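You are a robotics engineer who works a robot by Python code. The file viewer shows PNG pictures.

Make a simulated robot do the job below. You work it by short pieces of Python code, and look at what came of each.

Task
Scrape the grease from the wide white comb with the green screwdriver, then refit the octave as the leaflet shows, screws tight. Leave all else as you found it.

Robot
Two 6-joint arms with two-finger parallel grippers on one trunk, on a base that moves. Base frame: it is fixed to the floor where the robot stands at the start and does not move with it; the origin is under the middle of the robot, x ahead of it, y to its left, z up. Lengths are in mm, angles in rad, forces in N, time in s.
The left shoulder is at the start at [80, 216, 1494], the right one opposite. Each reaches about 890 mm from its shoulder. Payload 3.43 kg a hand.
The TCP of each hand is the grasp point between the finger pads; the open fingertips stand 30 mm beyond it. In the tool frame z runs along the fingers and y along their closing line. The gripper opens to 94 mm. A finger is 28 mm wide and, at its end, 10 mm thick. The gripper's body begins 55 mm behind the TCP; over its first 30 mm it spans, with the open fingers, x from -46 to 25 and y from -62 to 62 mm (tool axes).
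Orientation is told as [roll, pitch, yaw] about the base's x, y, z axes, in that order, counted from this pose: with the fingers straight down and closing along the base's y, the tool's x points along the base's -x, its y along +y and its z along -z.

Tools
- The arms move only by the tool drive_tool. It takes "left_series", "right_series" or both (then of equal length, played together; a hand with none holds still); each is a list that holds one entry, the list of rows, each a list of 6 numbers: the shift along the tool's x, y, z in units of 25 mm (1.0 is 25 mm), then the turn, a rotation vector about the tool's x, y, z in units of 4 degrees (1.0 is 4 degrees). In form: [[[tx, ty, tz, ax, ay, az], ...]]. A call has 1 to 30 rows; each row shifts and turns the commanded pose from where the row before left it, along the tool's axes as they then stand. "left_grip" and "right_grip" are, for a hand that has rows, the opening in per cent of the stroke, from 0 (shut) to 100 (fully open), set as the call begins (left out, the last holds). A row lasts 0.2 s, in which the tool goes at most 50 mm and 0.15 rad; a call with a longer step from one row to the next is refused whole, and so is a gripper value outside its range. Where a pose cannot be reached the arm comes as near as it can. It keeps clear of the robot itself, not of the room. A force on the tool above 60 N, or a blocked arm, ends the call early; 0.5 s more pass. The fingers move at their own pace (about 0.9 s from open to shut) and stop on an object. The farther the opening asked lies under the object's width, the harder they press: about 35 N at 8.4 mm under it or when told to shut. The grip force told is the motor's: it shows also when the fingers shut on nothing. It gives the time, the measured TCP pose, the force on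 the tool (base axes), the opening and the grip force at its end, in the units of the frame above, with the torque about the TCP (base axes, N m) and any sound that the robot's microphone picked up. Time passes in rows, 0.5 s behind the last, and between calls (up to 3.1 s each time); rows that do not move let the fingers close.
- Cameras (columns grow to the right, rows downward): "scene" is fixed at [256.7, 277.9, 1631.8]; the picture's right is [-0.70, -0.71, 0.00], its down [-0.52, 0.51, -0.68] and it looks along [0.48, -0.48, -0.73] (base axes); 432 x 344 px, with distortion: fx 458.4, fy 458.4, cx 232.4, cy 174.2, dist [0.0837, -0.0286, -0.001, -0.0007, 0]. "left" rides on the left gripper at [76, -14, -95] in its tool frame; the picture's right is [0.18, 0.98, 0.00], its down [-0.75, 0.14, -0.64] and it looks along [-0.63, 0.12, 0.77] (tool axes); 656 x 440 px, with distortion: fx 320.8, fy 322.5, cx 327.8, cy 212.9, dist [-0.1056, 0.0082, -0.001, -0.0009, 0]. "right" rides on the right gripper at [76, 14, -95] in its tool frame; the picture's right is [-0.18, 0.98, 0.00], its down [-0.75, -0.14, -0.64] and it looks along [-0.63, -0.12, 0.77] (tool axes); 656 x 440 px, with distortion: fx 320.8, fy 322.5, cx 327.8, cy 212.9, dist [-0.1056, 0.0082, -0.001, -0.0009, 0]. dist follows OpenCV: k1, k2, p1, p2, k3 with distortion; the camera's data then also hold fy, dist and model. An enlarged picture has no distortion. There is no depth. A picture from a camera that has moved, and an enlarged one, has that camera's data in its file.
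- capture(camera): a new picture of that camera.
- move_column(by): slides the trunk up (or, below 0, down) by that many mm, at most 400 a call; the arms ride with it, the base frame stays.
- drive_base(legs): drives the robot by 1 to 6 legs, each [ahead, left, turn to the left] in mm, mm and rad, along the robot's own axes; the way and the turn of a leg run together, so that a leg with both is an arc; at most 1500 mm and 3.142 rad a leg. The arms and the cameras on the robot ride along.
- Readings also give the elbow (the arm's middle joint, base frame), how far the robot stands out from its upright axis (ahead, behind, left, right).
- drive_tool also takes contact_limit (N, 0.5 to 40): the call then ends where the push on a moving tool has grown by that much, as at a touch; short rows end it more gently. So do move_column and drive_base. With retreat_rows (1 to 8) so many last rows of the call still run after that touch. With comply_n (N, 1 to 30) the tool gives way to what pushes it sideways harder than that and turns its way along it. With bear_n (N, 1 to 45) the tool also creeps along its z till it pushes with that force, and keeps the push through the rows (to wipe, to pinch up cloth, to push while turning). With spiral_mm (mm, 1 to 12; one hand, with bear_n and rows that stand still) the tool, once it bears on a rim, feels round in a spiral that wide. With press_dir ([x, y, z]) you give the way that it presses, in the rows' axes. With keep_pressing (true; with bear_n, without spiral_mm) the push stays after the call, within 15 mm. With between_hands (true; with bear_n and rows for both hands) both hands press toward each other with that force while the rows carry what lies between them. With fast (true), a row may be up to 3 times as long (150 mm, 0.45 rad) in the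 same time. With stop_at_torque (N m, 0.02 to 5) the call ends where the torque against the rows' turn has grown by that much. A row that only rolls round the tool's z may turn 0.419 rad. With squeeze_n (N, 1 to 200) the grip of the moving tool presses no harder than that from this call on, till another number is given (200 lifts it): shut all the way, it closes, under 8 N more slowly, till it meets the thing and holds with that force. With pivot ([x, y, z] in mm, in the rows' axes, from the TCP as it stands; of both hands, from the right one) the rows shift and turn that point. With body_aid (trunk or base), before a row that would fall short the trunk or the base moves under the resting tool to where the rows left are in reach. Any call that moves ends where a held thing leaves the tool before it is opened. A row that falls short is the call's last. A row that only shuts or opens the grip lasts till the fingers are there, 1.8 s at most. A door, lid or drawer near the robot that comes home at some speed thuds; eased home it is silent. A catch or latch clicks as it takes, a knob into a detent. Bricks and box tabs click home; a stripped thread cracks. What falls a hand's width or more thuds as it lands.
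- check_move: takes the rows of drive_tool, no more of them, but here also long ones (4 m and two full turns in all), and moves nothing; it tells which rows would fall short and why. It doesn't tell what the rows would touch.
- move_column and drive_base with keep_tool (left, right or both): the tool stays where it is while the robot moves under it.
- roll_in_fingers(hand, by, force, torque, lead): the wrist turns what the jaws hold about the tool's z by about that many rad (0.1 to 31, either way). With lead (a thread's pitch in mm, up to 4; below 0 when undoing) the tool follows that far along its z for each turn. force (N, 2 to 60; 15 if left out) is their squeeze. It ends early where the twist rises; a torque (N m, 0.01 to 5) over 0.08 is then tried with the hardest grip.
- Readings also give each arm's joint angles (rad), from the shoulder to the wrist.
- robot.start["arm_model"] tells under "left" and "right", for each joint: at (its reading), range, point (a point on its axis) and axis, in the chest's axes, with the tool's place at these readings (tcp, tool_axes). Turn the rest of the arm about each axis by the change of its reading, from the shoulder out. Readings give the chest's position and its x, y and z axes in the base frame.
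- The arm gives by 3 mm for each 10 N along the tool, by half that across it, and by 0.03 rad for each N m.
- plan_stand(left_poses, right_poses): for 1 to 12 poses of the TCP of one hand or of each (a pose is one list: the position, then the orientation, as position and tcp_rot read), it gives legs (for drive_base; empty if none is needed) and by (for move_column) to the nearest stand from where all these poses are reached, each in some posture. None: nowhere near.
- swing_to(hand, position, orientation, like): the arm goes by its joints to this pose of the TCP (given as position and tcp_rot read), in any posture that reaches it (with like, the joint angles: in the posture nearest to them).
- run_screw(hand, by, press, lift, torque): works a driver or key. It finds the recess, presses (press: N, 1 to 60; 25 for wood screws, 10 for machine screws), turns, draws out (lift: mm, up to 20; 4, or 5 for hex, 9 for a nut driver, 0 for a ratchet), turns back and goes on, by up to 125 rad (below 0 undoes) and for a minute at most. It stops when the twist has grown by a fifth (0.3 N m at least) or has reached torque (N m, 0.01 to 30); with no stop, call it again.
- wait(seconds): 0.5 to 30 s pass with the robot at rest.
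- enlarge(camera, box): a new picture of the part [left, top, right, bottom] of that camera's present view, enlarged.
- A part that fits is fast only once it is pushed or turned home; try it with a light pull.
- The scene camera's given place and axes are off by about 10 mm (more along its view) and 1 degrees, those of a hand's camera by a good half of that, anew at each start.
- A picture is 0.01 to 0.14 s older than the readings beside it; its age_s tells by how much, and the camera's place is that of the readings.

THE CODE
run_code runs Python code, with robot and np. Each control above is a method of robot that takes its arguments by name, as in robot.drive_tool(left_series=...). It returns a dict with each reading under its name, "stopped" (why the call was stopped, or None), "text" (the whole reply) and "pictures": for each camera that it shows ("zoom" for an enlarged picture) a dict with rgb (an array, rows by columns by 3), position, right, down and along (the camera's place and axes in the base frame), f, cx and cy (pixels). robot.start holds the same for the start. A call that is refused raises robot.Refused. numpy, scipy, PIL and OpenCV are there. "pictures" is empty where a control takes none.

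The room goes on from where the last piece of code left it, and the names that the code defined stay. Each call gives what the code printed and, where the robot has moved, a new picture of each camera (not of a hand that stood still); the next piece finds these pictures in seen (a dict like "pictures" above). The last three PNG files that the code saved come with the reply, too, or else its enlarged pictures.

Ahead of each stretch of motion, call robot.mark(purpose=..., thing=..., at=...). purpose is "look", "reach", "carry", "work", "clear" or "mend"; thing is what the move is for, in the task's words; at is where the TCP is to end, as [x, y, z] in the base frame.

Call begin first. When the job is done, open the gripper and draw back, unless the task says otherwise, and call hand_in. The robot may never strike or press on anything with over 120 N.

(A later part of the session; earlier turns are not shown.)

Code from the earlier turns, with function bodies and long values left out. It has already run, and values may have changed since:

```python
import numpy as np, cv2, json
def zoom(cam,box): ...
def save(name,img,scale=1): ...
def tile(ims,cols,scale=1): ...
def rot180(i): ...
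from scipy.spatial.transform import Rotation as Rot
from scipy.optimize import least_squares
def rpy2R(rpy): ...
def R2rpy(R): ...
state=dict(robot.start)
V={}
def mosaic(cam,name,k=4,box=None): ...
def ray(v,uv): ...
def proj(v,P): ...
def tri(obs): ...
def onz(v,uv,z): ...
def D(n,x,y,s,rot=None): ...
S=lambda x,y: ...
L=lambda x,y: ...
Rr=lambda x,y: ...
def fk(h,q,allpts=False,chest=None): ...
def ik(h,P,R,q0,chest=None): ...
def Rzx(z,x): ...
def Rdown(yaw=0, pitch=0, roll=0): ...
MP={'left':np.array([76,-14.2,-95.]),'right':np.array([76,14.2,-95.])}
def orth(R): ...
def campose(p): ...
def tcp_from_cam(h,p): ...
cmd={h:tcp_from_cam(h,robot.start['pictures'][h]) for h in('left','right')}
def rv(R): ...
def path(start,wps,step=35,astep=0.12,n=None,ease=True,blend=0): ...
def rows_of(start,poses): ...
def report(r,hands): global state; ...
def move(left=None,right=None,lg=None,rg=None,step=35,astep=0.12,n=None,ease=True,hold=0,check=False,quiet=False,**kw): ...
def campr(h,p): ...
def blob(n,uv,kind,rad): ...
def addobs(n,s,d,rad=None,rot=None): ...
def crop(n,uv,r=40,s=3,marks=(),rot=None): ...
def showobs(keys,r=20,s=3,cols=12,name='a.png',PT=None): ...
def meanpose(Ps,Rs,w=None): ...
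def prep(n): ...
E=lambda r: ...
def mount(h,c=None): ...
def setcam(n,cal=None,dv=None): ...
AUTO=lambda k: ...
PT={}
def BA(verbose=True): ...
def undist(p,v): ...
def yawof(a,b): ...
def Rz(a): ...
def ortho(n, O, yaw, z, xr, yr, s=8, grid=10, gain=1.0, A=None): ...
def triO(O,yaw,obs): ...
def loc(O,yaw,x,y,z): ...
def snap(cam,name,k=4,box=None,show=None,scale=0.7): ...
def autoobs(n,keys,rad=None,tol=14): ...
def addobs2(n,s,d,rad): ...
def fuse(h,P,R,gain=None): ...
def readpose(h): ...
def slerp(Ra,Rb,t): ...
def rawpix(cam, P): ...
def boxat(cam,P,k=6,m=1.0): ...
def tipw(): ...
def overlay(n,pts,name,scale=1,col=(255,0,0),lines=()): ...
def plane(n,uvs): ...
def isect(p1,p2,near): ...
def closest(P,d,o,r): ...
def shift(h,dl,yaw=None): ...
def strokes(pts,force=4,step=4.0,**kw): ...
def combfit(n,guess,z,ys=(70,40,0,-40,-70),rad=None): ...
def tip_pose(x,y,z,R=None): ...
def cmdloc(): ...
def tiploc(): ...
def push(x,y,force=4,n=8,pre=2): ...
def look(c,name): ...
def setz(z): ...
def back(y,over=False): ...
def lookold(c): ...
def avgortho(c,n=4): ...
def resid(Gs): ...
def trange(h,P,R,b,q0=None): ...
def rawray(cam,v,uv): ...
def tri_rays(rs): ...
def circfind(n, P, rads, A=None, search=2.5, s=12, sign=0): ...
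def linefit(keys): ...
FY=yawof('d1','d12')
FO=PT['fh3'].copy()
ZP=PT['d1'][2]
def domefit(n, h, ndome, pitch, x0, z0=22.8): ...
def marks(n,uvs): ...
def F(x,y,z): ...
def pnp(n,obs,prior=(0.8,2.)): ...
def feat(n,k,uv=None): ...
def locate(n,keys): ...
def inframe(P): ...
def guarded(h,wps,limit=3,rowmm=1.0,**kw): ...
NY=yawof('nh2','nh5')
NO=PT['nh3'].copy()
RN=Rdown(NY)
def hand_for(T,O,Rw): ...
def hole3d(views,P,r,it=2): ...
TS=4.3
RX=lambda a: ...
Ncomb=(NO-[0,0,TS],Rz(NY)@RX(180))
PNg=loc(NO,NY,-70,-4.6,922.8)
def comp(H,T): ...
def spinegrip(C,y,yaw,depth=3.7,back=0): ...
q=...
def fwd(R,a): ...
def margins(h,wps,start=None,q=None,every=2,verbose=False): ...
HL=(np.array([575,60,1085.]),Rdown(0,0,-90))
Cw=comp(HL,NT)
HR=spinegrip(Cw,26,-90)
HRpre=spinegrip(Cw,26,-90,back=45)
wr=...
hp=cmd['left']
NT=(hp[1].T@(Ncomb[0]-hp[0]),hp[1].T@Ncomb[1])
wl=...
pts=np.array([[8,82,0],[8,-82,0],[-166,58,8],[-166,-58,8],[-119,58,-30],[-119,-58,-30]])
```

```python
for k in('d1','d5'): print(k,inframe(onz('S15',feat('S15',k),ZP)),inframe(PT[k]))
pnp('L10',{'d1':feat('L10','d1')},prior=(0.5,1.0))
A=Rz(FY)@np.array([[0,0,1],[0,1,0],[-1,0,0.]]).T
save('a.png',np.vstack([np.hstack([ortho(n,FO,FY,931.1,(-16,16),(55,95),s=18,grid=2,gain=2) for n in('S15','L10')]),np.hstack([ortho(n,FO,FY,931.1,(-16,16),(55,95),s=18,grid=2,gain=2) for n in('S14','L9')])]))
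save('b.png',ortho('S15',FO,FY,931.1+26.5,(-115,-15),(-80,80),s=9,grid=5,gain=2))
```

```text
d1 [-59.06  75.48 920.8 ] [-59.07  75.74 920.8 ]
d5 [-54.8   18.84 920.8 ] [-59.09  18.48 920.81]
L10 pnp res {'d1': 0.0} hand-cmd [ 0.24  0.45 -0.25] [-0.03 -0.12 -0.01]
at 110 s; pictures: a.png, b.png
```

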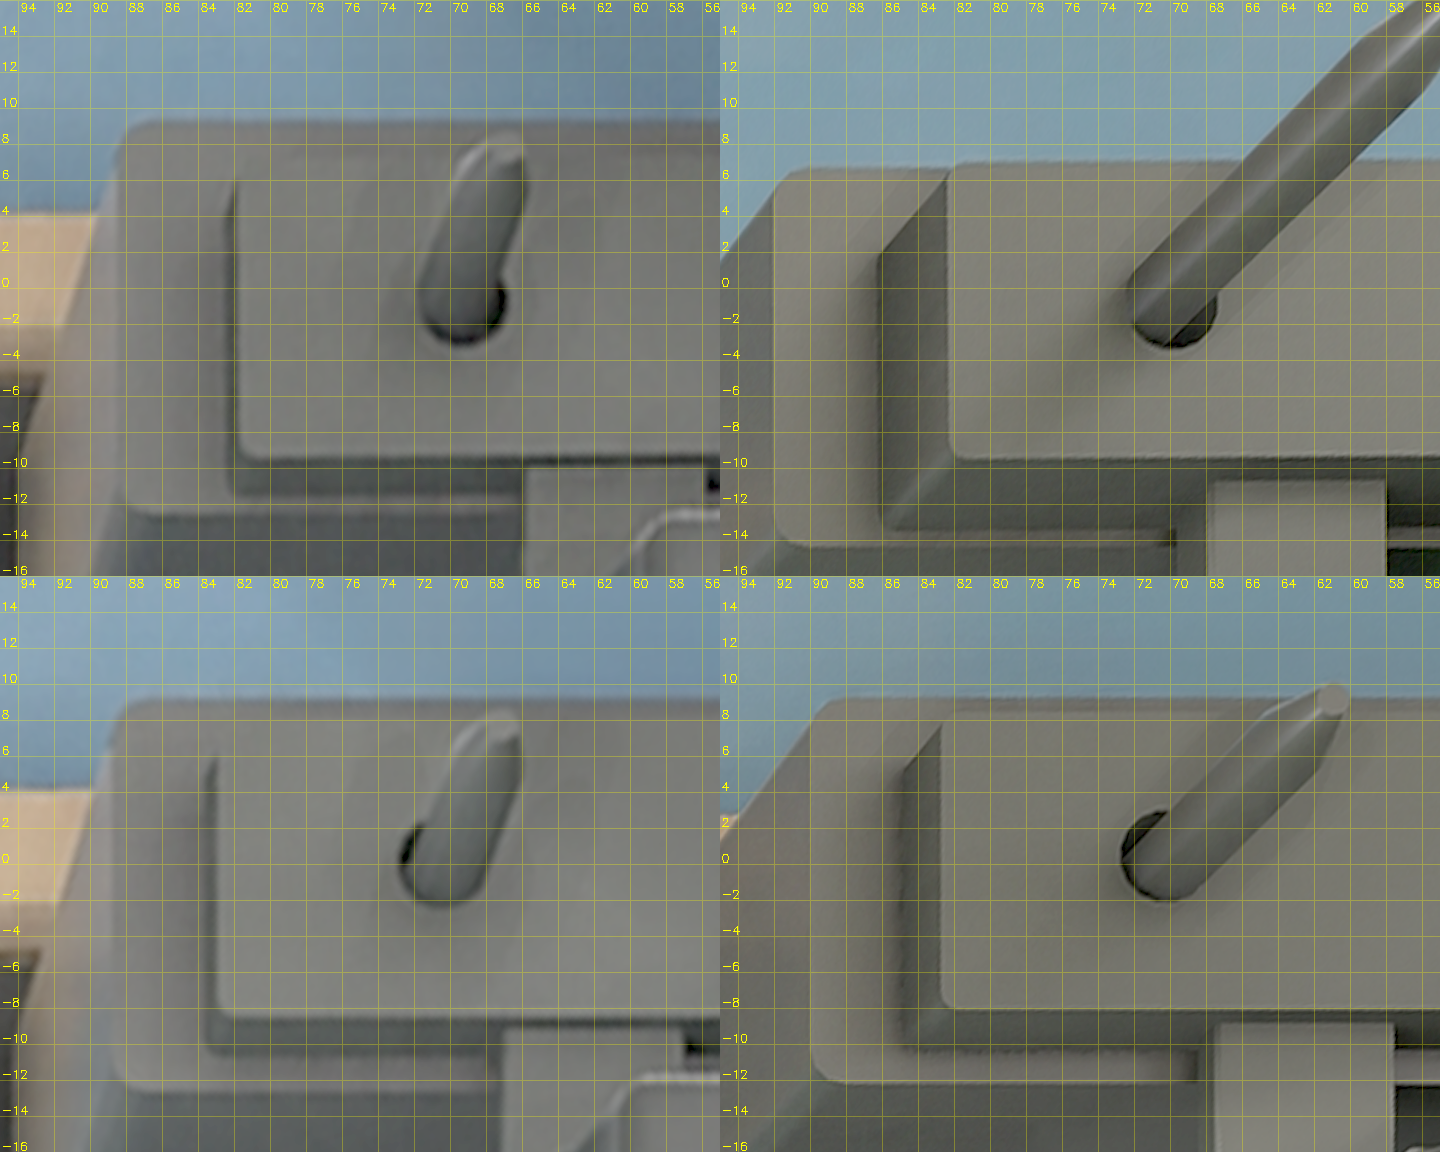

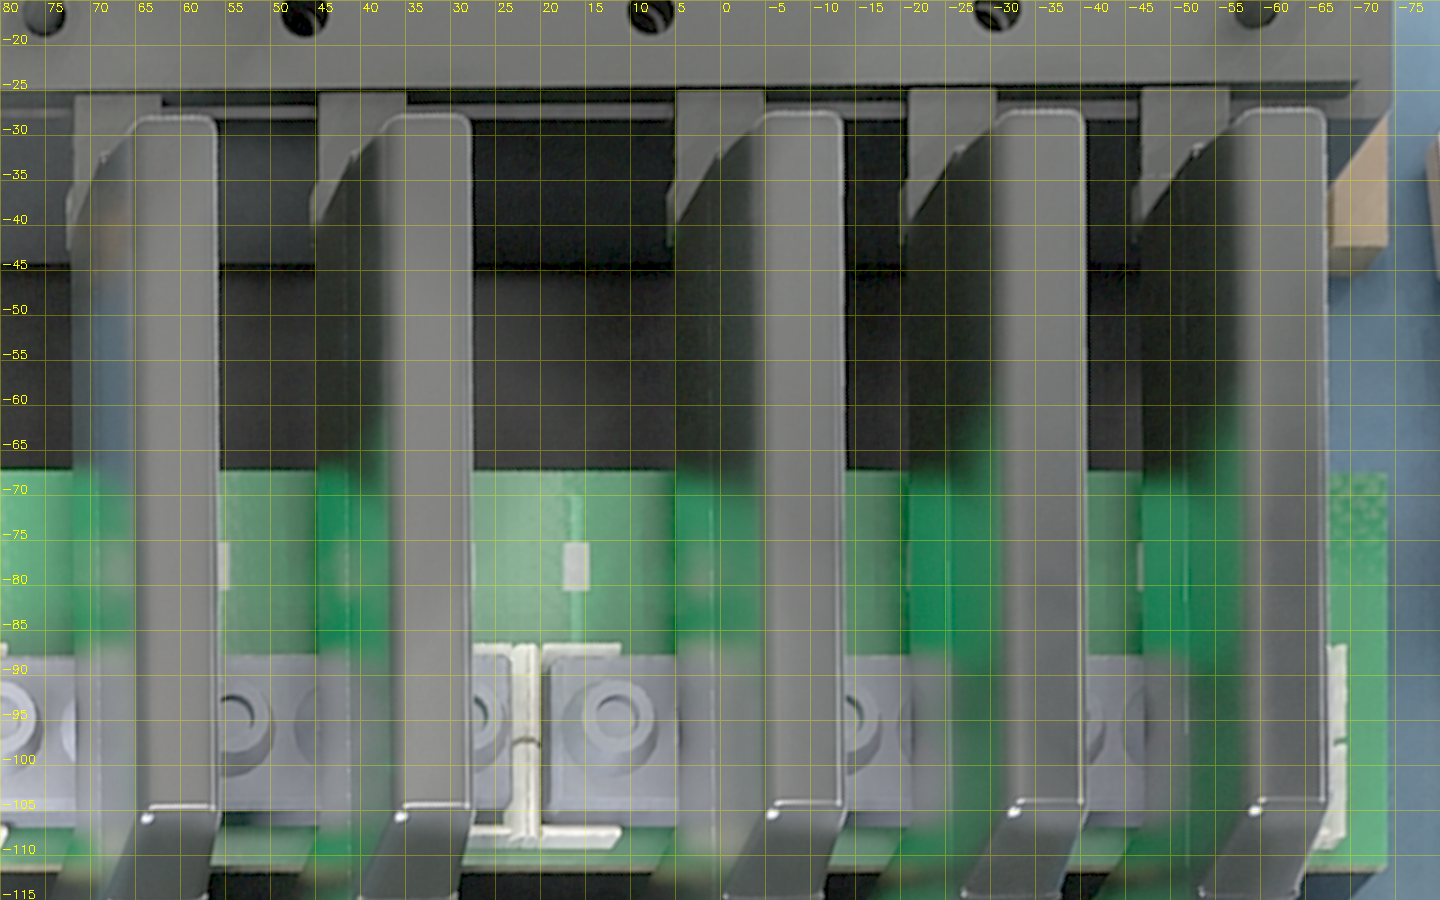

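```python
robot.mark(purpose='carry',thing='narrow white comb, to turn it over between the hands',at=[float(x) for x in HL[0]])
wl[0]=(wl[0][0]+[0,0,6],wl[0][1])
fuse('right',*readpose('right'),gain=0.4)
r=move(left=wl,right=[HRpre],rg=24.5)
v=snap('right','R15',4,[80,0,480,290],'a.png',0.7)
v=snap('left','L11',4,[100,0,560,290],'b.png',0.6)
```

```text
> left joints allow a turn about the tool's z of: [2.967, -2.967]
  > right joints allow a turn about the tool's z of: [1.396, -4.538]
left t=113.9 pos [ 575.7   59.9 1083.4] d_cmd [ 0.7 -0.1 -1.6] drot [-0.24  0.   -0.06] F [-0.4, -0.5, -0.4] M [0.02, 0.02, -0.01] gap 11.3 grip 35.3 q [0.138, 0.028, 0.0, 1.503, 1.567, -1.71, -0.038] chest z 1494.1
right t=113.9 pos [ 645.4  -35.1 1106.6] d_cmd [0.6  0.31 0.2 ] drot [ 0.12  0.11 -0.48] F [-0.3, -0.2, -0.1] M [-0.01, -0.02, 0.0] gap 22.6 grip 0.1 q [0.059, 0.206, 0.0, 1.351, 1.573, -1.625, 1.559] chest z 1494.1
right cam-cmd [ 0.53 -0.65  0.02] [ 0.11  0.17 -0.39] | read-cmd [0.6  0.31 0.2 ] [ 0.12  0.11 -0.48] | fk-cmd [-1.48 -0.05 -0.23] [ 0.16  0.1  -0.28]
left cam-cmd [-0.63  1.53 -0.77] [-0.13  0.21 -0.11] | read-cmd [ 0.7 -0.1 -1.6] [-0.24  0.   -0.06] | fk-cmd [-0.02  0.89 -1.11] [-0.1   0.1  -0.07]
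at 114 s; pictures: scene, right, left, a.png, b.png
```

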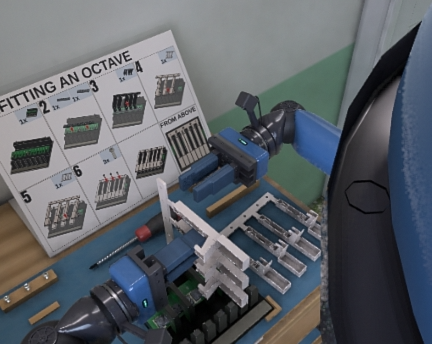

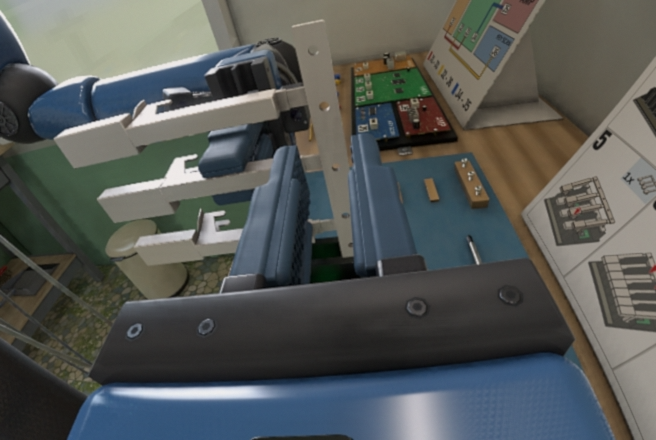

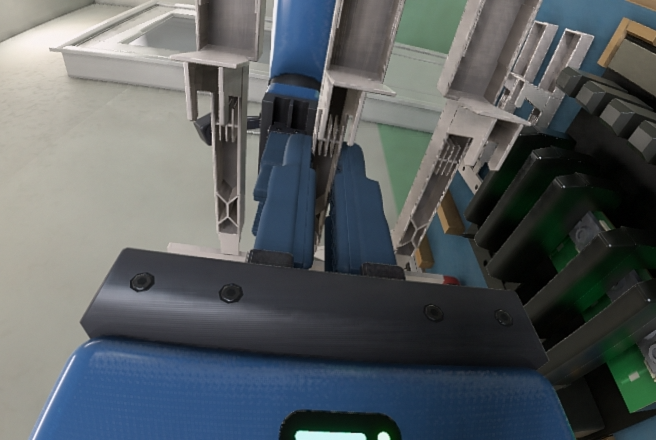

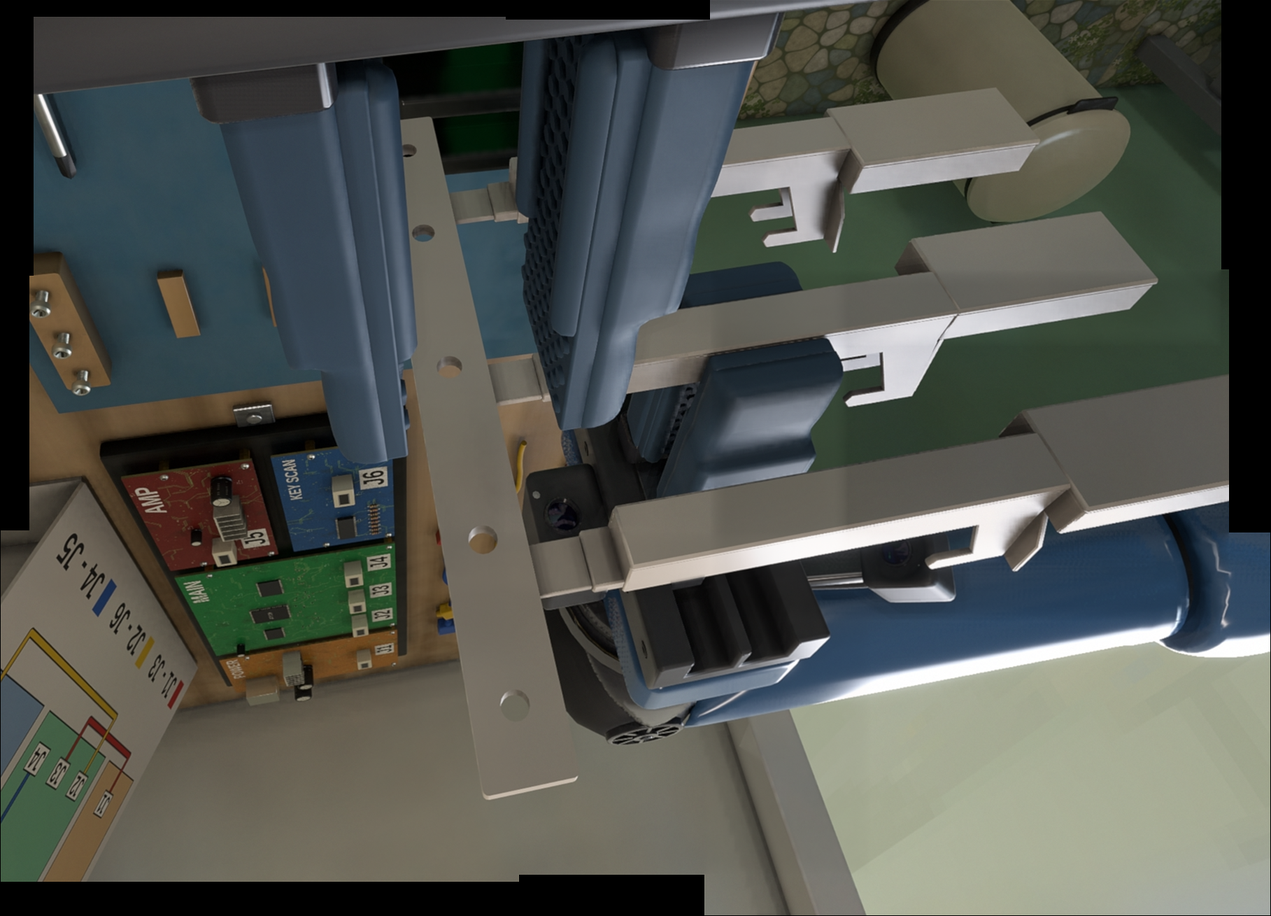

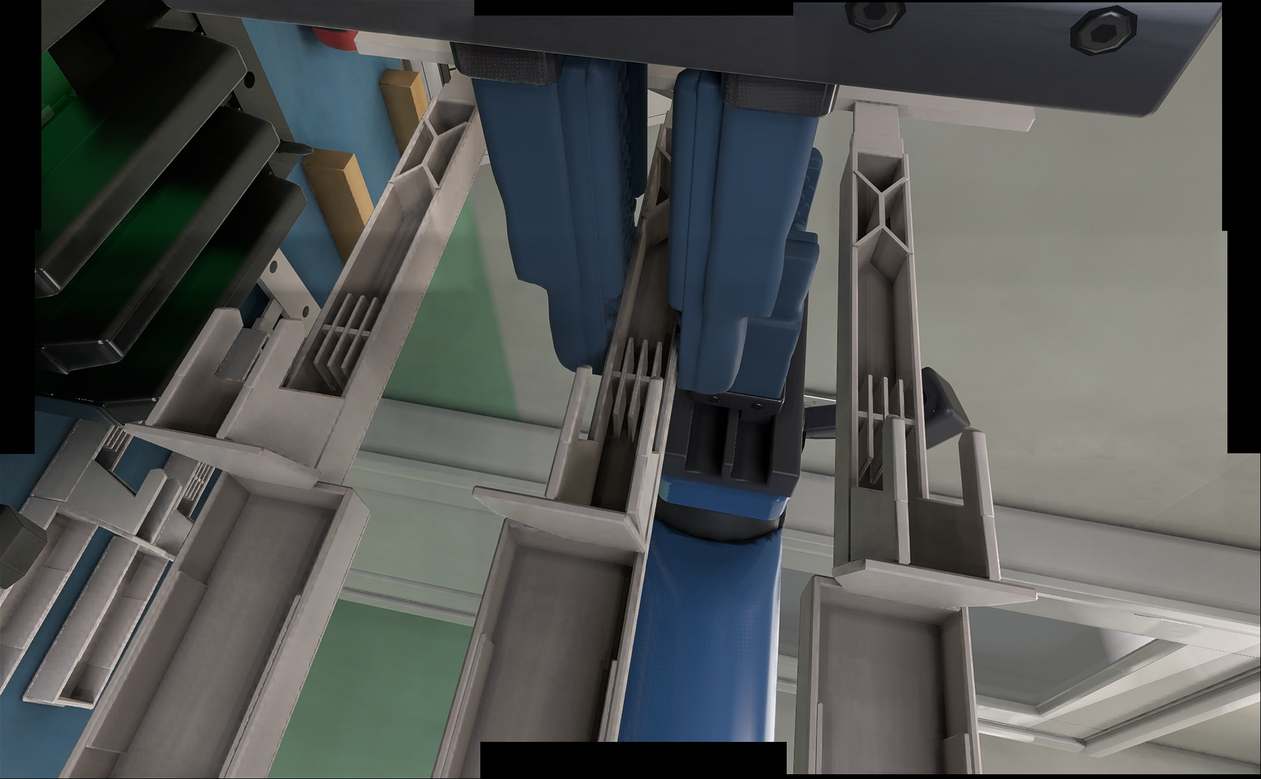

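```python
def toolview(n):
    v=V[n]; mp,mr=mount(v['cam']); V[n+'t']=dict(v,position=mp,R=mr); V[n+'t'].pop('hand0',None); return n+'t'
def inv(H): return (-H[1].T@H[0],H[1].T)
def combpose(n,T0,ys,extra=None,prior=(3,0.4),search=3):
    nt=toolview(n); T=T0
    for it in range(2):
        M=[];U=[];W=[]
        for y in ys:
            uv,_,sc=circfind(nt,T[0]+T[1]@[0,y,0],[2.5 if abs(y)==70 else 2.8],A=T[1],search=search if it==0 else 1.2); M.append([0,y,0]); U.append(uv); W.append(0.5)
        for m,uv,w in (extra or []): M.append(m); U.append(uv); W.append(w)
        M=np.array(M,float); U=np.array(U); W=np.array(W)
        pose=lambda d:(T0[0]+d[:3],T0[1]@E(np.radians(d[3:])))
        def f(d):
            P,R=pose(d); return np.r_[((proj(V[nt],P+M@R.T)-U)/W[:,None]).ravel(),d[:3]/prior[0],d[3:]/prior[1]]
        s=least_squares(f,np.zeros(6),loss='soft_l1',f_scale=2); T=pose(s.x)
    print(n,'delta',s.x,'res',np.linalg.norm(proj(V[nt],T[0]+M@T[1].T)-U,axis=1).round(1)); return T
def drawcomb(n,T,kind,name,scale=0.7):
    nt=toolview(n); zt=8.3 if kind=='narrow' else 4.0
    keys={'narrow':[(47.14,47.2),(0,4.7),(-47.14,-48.9)],'wide':[(70.71,75.7),(23.57,18.5),(-23.57,-22.0),(-70.71,-75.8)]}[kind]
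    Ls=[((8.1,82.5,0),(8.1,-82.5,0)),((-8.5,82.5,0),(-8.5,-82.5,0)),((8.1,82.5,0),(-8.5,82.5,0)),((8.1,-82.5,0),(-8.5,-82.5,0))]
    for c,t in keys:
        q=[(-114.3,c+11.15,zt),(-165.3,c+11.15,zt),(-165.3,c-11.15,zt),(-114.3,c-11.15,zt)]; Ls+=[(q[i],q[(i+1)%4]) for i in range(4)]
        Ls+=[((-25,t+s*6.2,zt),(-114.3,t+s*6.2,zt)) for s in(1,-1)]+[((-25,t+6.2,zt),(-25,t-6.2,zt))]
    w=lambda p:T[0]+T[1]@np.array(p,float)
    im=overlay(nt,[w((0,y,0)) for y in(70,40,0,-40,-70)],name,scale,lines=[(w(a),w(b)) for a,b in Ls]); del V[nt]; return im
fuse('left',*V['L11']['hand0'],gain=0.4); fuse('right',*V['R15']['hand0'],gain=0.5)
T0=comp(inv(cmd['right']),comp(cmd['left'],NT))
T1=combpose('R15',T0,[70,40,0,-40]); print(T1[0]); drawcomb('R15',T1,'narrow','a.png',0.8);
```

```text
R15 delta [-1.55  0.34  2.47 -0.02 -0.   -0.02] res [0.1 0.2 0.1 0.1]
[-28.17  -0.36  73.59]
at 114 s; pictures: a.png
```

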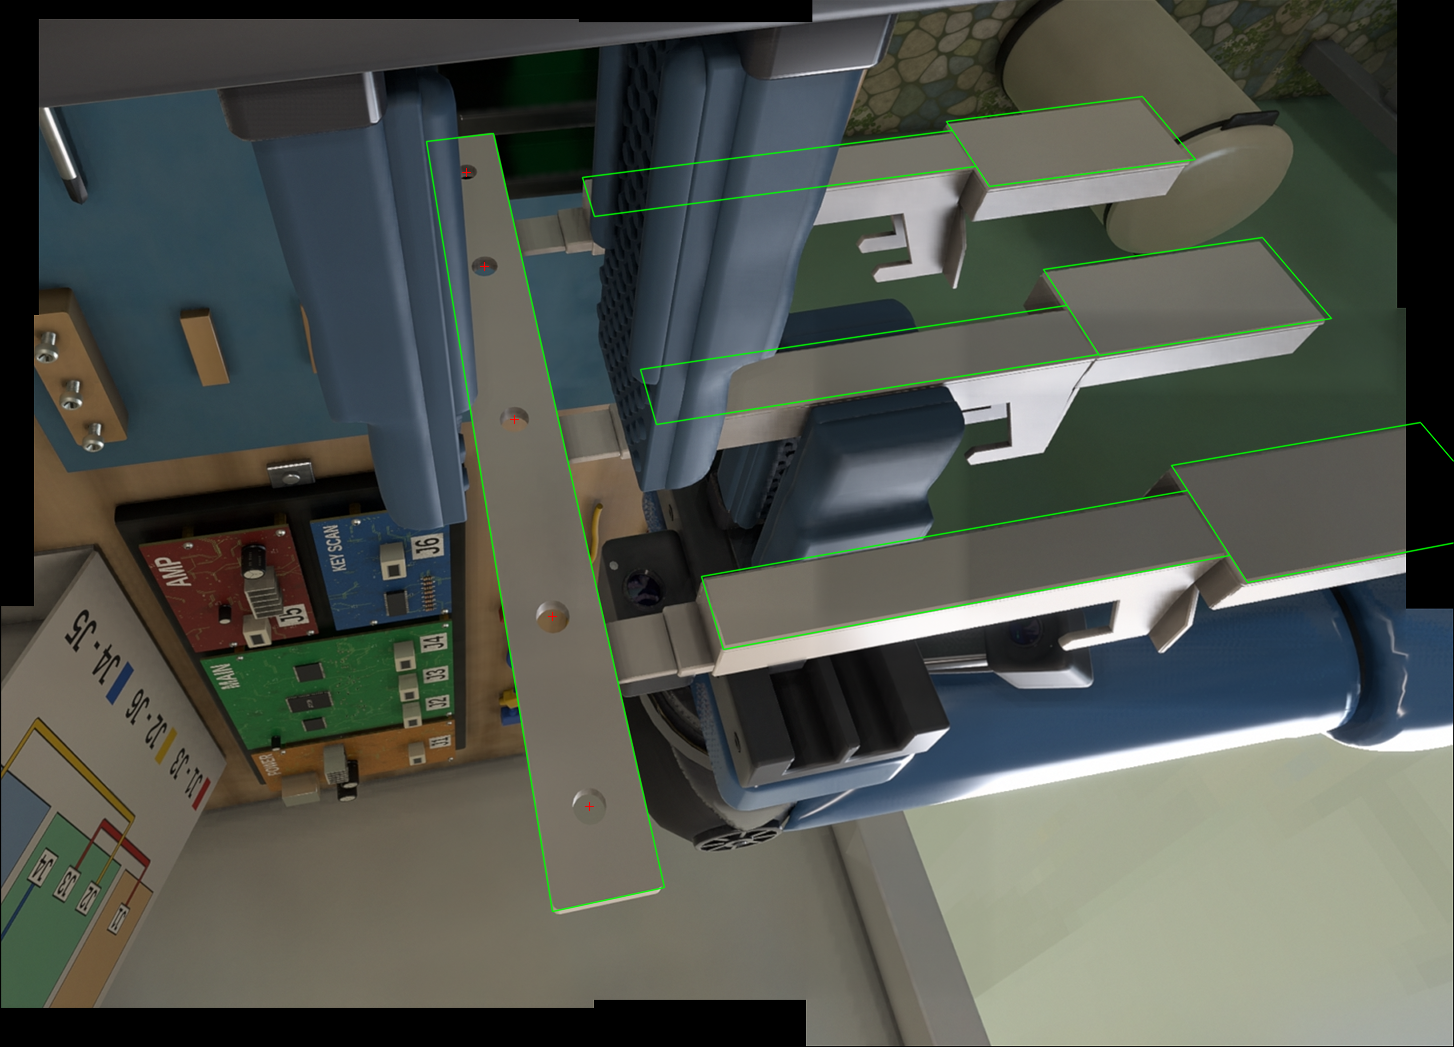

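```python
Cw=comp(cmd['right'],T1); HR=spinegrip(Cw,26,-90,depth=4.0); print(HR[0]-cmd['right'][0],np.degrees(rv(HR[1]@cmd['right'][1].T)))
robot.mark(purpose='reach',thing='spine of the narrow white comb',at=[float(x) for x in HR[0]])
r=move(right=[spinegrip(Cw,26,-90,depth=4.0,back=20),HR],step=10)
v=snap('right','R16',5,[230,0,420,290])
T2=combpose('R16',comp(inv(cmd['right']),Cw),[70,40,0,-40]); print(T2[0],np.degrees(rv(T2[1]@Rdown(-90)))); drawcomb('R16',T2,'narrow','a.png',0.8)
v=snap('scene','S16',6,boxat('scene',[HR[0]+HR[1][:,2]*25])); save('b.png',v['rgb'],2.5)
```

```text
[-0.35 47.65 -2.07] [-0.12 -0.    0.07]
  > right joints allow a turn about the tool's z of: [1.396, -4.538]
right t=115.6 pos [ 642.8   11.2 1104.1] d_cmd [-1.93 -0.95 -0.28] drot [ 0.19  0.03 -0.16] F [-0.8, -0.1, -0.2] M [-0.01, -0.03, -0.01] gap 22.6 grip 0.0 q [-0.052, 0.206, 0.0, 1.344, 1.574, -1.513, 1.552] chest z 1494.1
right cam-cmd [-0.31 -1.4   0.02] [ 0.28  0.05 -0.08] | read-cmd [-1.93 -0.95 -0.28] [ 0.19  0.03 -0.16] | fk-cmd [-1.44 -0.42 -0.63] [ 0.17  0.05 -0.19]
R16 delta [ 0.14  0.05  0.22 -0.03 -0.   -0.02] res [0.1 0.3 0.6 0.3]
[-25.86   0.25  26.22] [-0.   -0.03  0.02]
at 116 s; pictures: scene, right, a.png, b.png
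```

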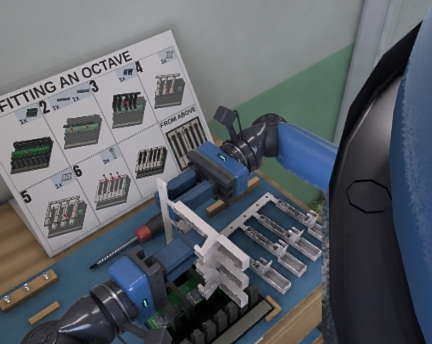

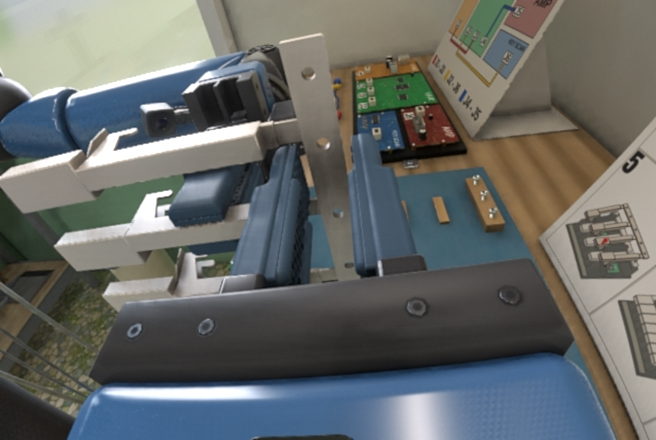

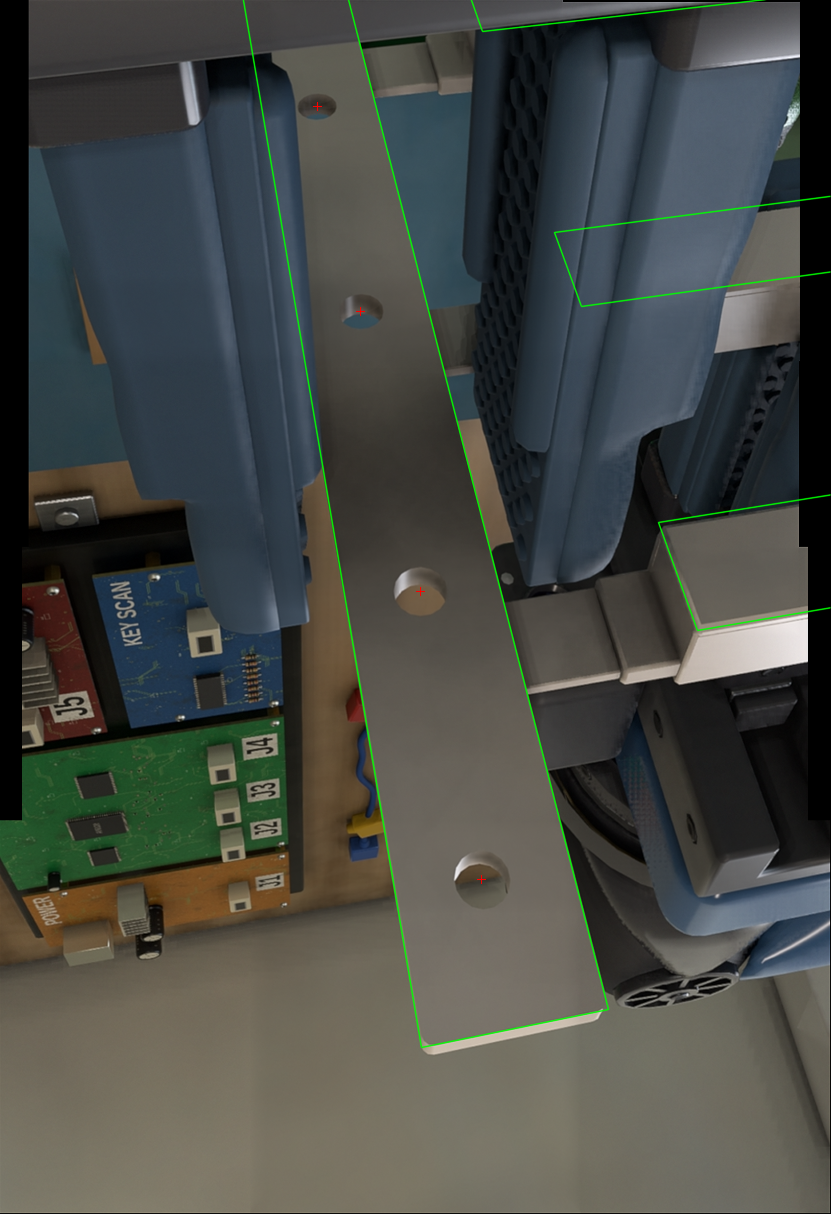

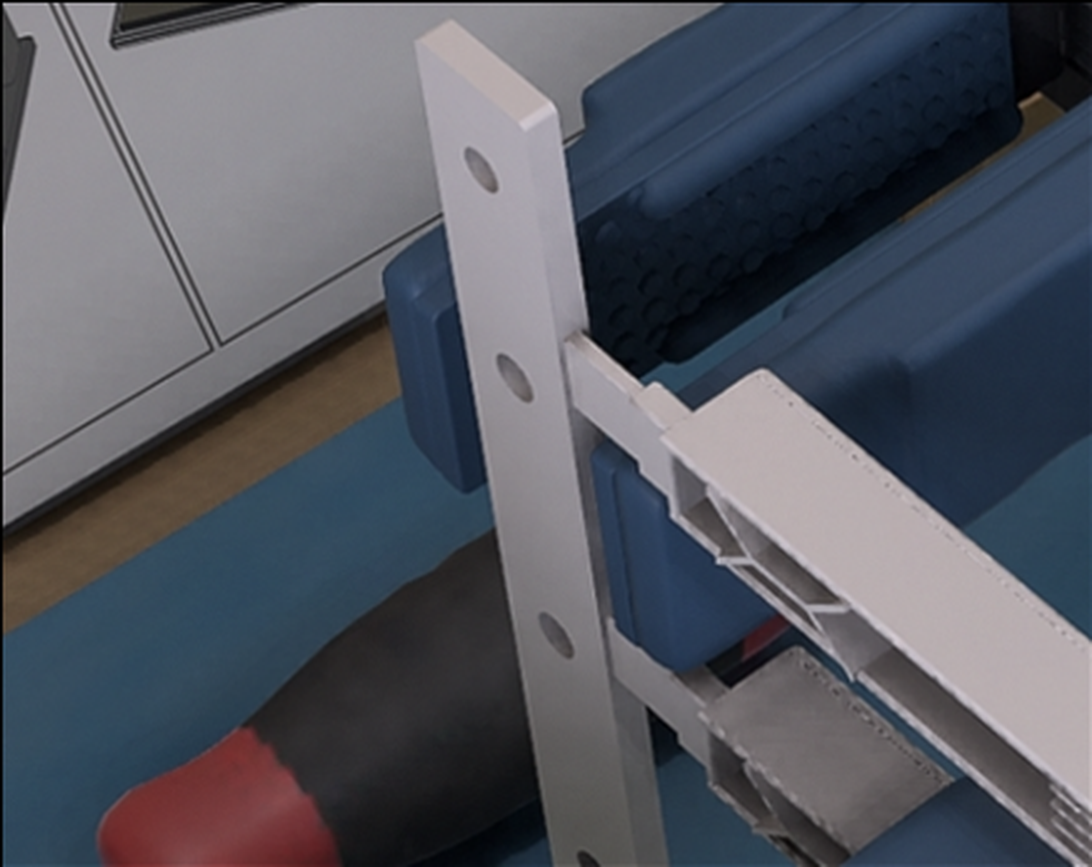

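```python
r=move(right=[cmd['right']],n=1,rg=0,squeeze_n=200)
print(r['left_wrist_force'],r['left_moment'])
if 14<r['right_finger_gap']<17.5:
    robot.mark(purpose='clear',thing='narrow white comb (left hand)',at=[575,120,1085])
    r=move(left=[cmd['left']],n=1,lg=24)
    r=move(left=[(cmd['left'][0]+[0,45,0],cmd['left'][1])],step=20)
    v=snap('right','R17',4,[0,0,420,290])
    T3=combpose('R17',T2,[70,40,0]); print(T3[0],np.degrees(rv(T3[1]@Rdown(-90)))); drawcomb('R17',T3,'narrow','a.png',0.75)
```

```text
> right joints allow a turn about the tool's z of: [1.396, -4.538]
right t=116.3 pos [ 642.8   11.7 1104.4] d_cmd [-1.93 -0.45  0.02] drot [-0.29  0.09 -0.21] F [-1.8, 0.8, 0.1] M [0.0, 0.02, 0.01] gap 15.6 grip 34.5 q [-0.054, 0.206, 0.0, 1.351, 1.566, -1.511, 1.56] chest z 1494.1
[0.9, -1.2, -0.4] [0.03, 0.04, -0.05]
  > left joints allow a turn about the tool's z of: [2.967, -2.967]
left t=117.1 pos [ 575.    60.9 1084.2] d_cmd [-0.01  0.61 -0.33] drot [ 0.12  0.07 -0.2 ] F [-0.4, 0.2, -0.5] M [0.02, -0.01, 0.0] gap 22.8 grip 0.1 q [0.14, 0.026, 0.0, 1.508, 1.566, -1.712, -0.035] chest z 1494.1
  > left joints allow a turn about the tool's z of: [2.967, -2.967]
left t=118.6 pos [ 574.9  105.4 1084.6] d_cmd [-0.11  0.11  0.07] drot [ 0.12  0.07 -0.08] F [0.0, 0.3, 0.5] M [0.0, -0.01, 0.02] gap 22.8 grip 0.1 q [0.257, 0.052, 0.0, 1.482, 1.56, -1.829, -0.037] chest z 1494.1
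right cam-cmd [-1.67 -0.9  -0.92] [-0.34  0.01 -0.19] | read-cmd [-1.83 -0.55  0.02] [-0.38  0.   -0.09] | fk-cmd [-0.76 -0.41  0.03] [-0.27  0.03 -0.3 ]
R17 delta [-0.16  0.18 -0.39  0.57  0.   -0.04] res [0.3 0.7 0.4]
[-26.02   0.44  25.83] [-0.    0.53  0.06]
at 119 s; pictures: scene, right, left, a.png
```

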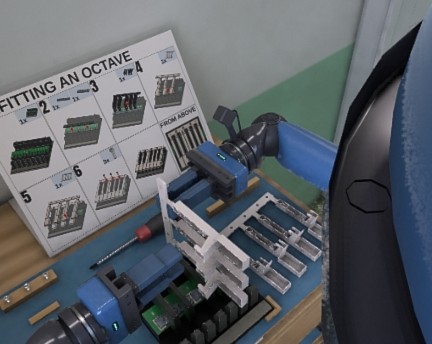

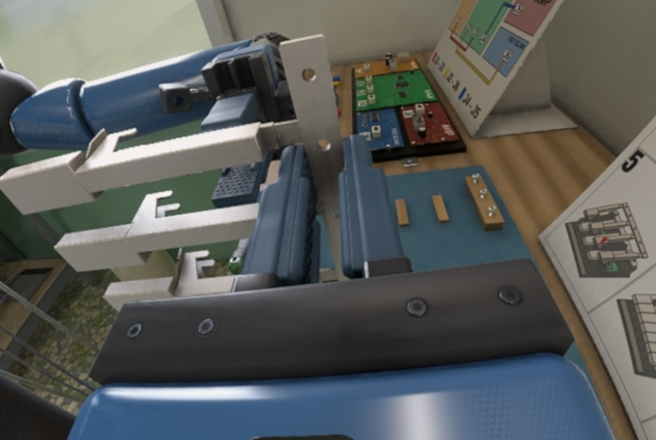

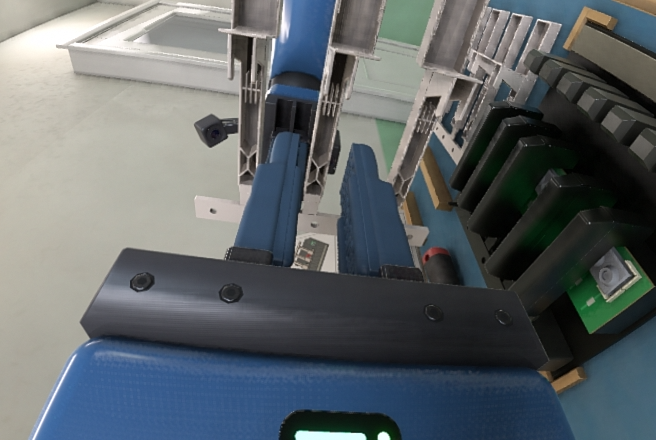

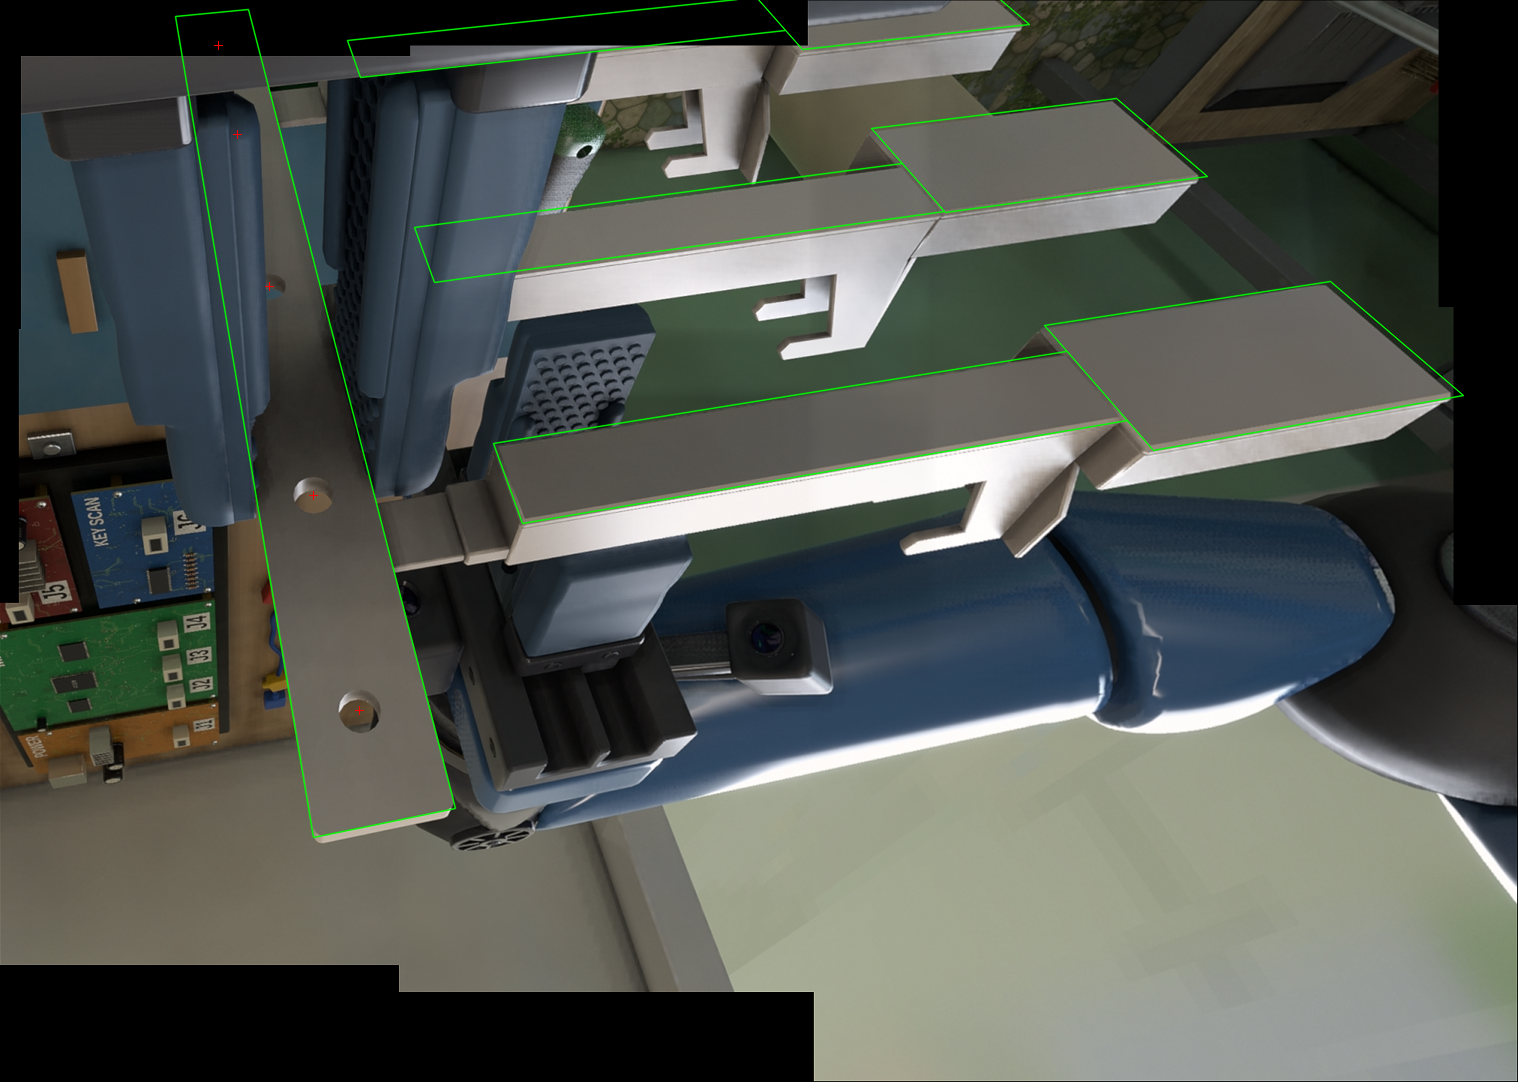

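```python
fuse('right',*V['R17']['hand0'],gain=0.7)
FO=FO+Rz(FY)@[0,-0.2,0]
NTr=T3
hov=hand_for(NTr,F(0,0,993),Rz(FY)); print(hov[0])
RLrec=RX(-90)@Rdown(90)
wl=[([590,190,1085],slerp(cmd['left'][1],RLrec,0.3)),([645,250,1085],RLrec)]
R_=cmd['right'][1]
wr=[([650,5,1100],slerp(R_,hov[1],0.1)),([668,25,1085],fwd(slerp(R_,hov[1],0.55),10)),(hov[0]+[0,0,20],fwd(slerp(R_,hov[1],0.95),2)),hov]
margins('left',wl); margins('right',wr)
n_=max(len(path(cmd['left'],wl)),len(path(cmd['right'],wr)))
PL_=path(cmd['left'],wl,n=n_); PR_=path(cmd['right'],wr,n=n_)
print('lowest',[round(min((comp(H_,NTr)[0]+pts@comp(H_,NTr)[1].T)[:,2])) for H_ in PR_])
print('gap y',[round((a[0]+a[1][:,2]*30)[1]-max(max((comp(H_,NTr)[0]+pts@comp(H_,NTr)[1].T)[:,1]),(H_[0]+H_[1]@MP['right'])[1]+20)) for a,H_ in zip(PL_,PR_)])
move(left=wl,right=wr,check=True)
```

```text
[ 667.62   60.37 1018.59]
left err 14.3 min [ 0.31  0.08  0.    1.01  1.48 -2.01  0.07] max [ 0.51  0.39  0.    1.44  1.56 -1.88  1.39]
right err 0.0 min [-0.55  0.21  0.    1.25 -0.01 -1.78  1.63] max [-0.04  0.52  0.    1.69  1.44 -1.52  2.18]
lowest [994, 990, 987, 986, 986, 980, 975, 972, 969, 967, 967, 967, 969, 972, 967, 963]
gap y [15, 31, 46, 60, 75, 80, 83, 88, 93, 95, 95, 95, 82, 70, 65, 64]
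16 rows: left hand would fall short: row 7, 9, 12, 15 (row 7: joint 5 at its end (1 is at the shoulder); short by 9.0 mm and 0.105 rad; the last pose is in reach with the trunk moved by -250.0 mm; with body_aid the robot looks for a place from which the rows are in reach)
at 119 s; pictures: scene
```

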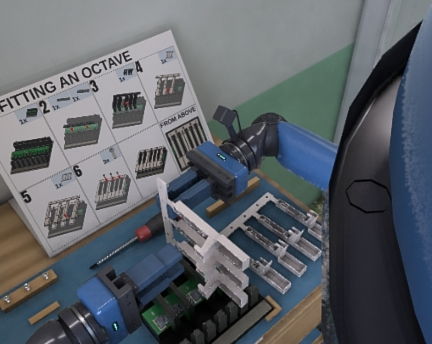

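```python
RLw=Rz(20)@RLrec
wl=[([600,185,1085],slerp(cmd['left'][1],RLw,0.45)),([650,245,1085],RLw)]
margins('left',wl)
c_=robot.check_move(left_series=[rows_of(cmd['left'],path(cmd['left'],wl))])['text']; print(c_)
if 'every row' in c_:
    robot.mark(purpose='carry',thing='narrow white comb onto the pins',at=[float(x) for x in hov[0]-[0,0,57.6]])
    r=move(left=wl,right=wr)
    v=snap('right','R18',4,[0,0,560,290])
    T4=combpose('R18',T3,[70,40,0]); print(T4[0],np.degrees(rv(T4[1]@Rdown(-90)))); drawcomb('R18',T4,'narrow','a.png',0.6)
    v=snap('scene','S17',6,[110,215,275,344],'b.png',1.2)
```

```text
left err 0.0 min [ 0.29  0.06  0.    1.27  1.55 -1.87  0.07] max [ 0.55  0.21  0.    1.45  1.62 -1.77  1.49]
every row is in reach
  > left joints allow a turn about the tool's z of: [4.363, -1.396]
  > right joints allow a turn about the tool's z of: [0.698, -5.061]
left t=122.2 pos [ 650.7  243.6 1086. ] d_cmd [ 0.7 -1.4  1. ] drot [ 0.46 -0.19 -0.05] F [-0.6, 0.0, -0.7] M [-0.02, -0.01, -0.02] gap 22.8 grip 0.0 q [0.548, 0.211, 0.0, 1.285, 1.55, -1.77, 1.489] chest z 1494.1
right t=122.2 pos [ 666.6   60.1 1018.8] d_cmd [-1.02 -0.27  0.21] drot [0.2  0.1  0.26] F [0.6, -0.9, 0.7] M [0.01, -0.07, 0.02] gap 15.6 grip 35.0 q [-0.552, 0.517, 0.0, 1.255, -0.005, -1.777, 2.173] chest z 1494.1
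right cam-cmd [0.54 0.59 0.94] [0.07 0.02 0.32] | read-cmd [-1.02 -0.27  0.21] [0.2  0.1  0.26] | fk-cmd [-1.14  0.27  1.19] [0.14 0.05 0.31]
R18 delta [-0.02  0.02  0.07 -0.02 -0.    0.06] res [0. 0. 0.]
[-26.04   0.45  25.9 ] [-0.    0.52  0.  ]
at 122 s; pictures: scene, right, left, a.png, b.png
```

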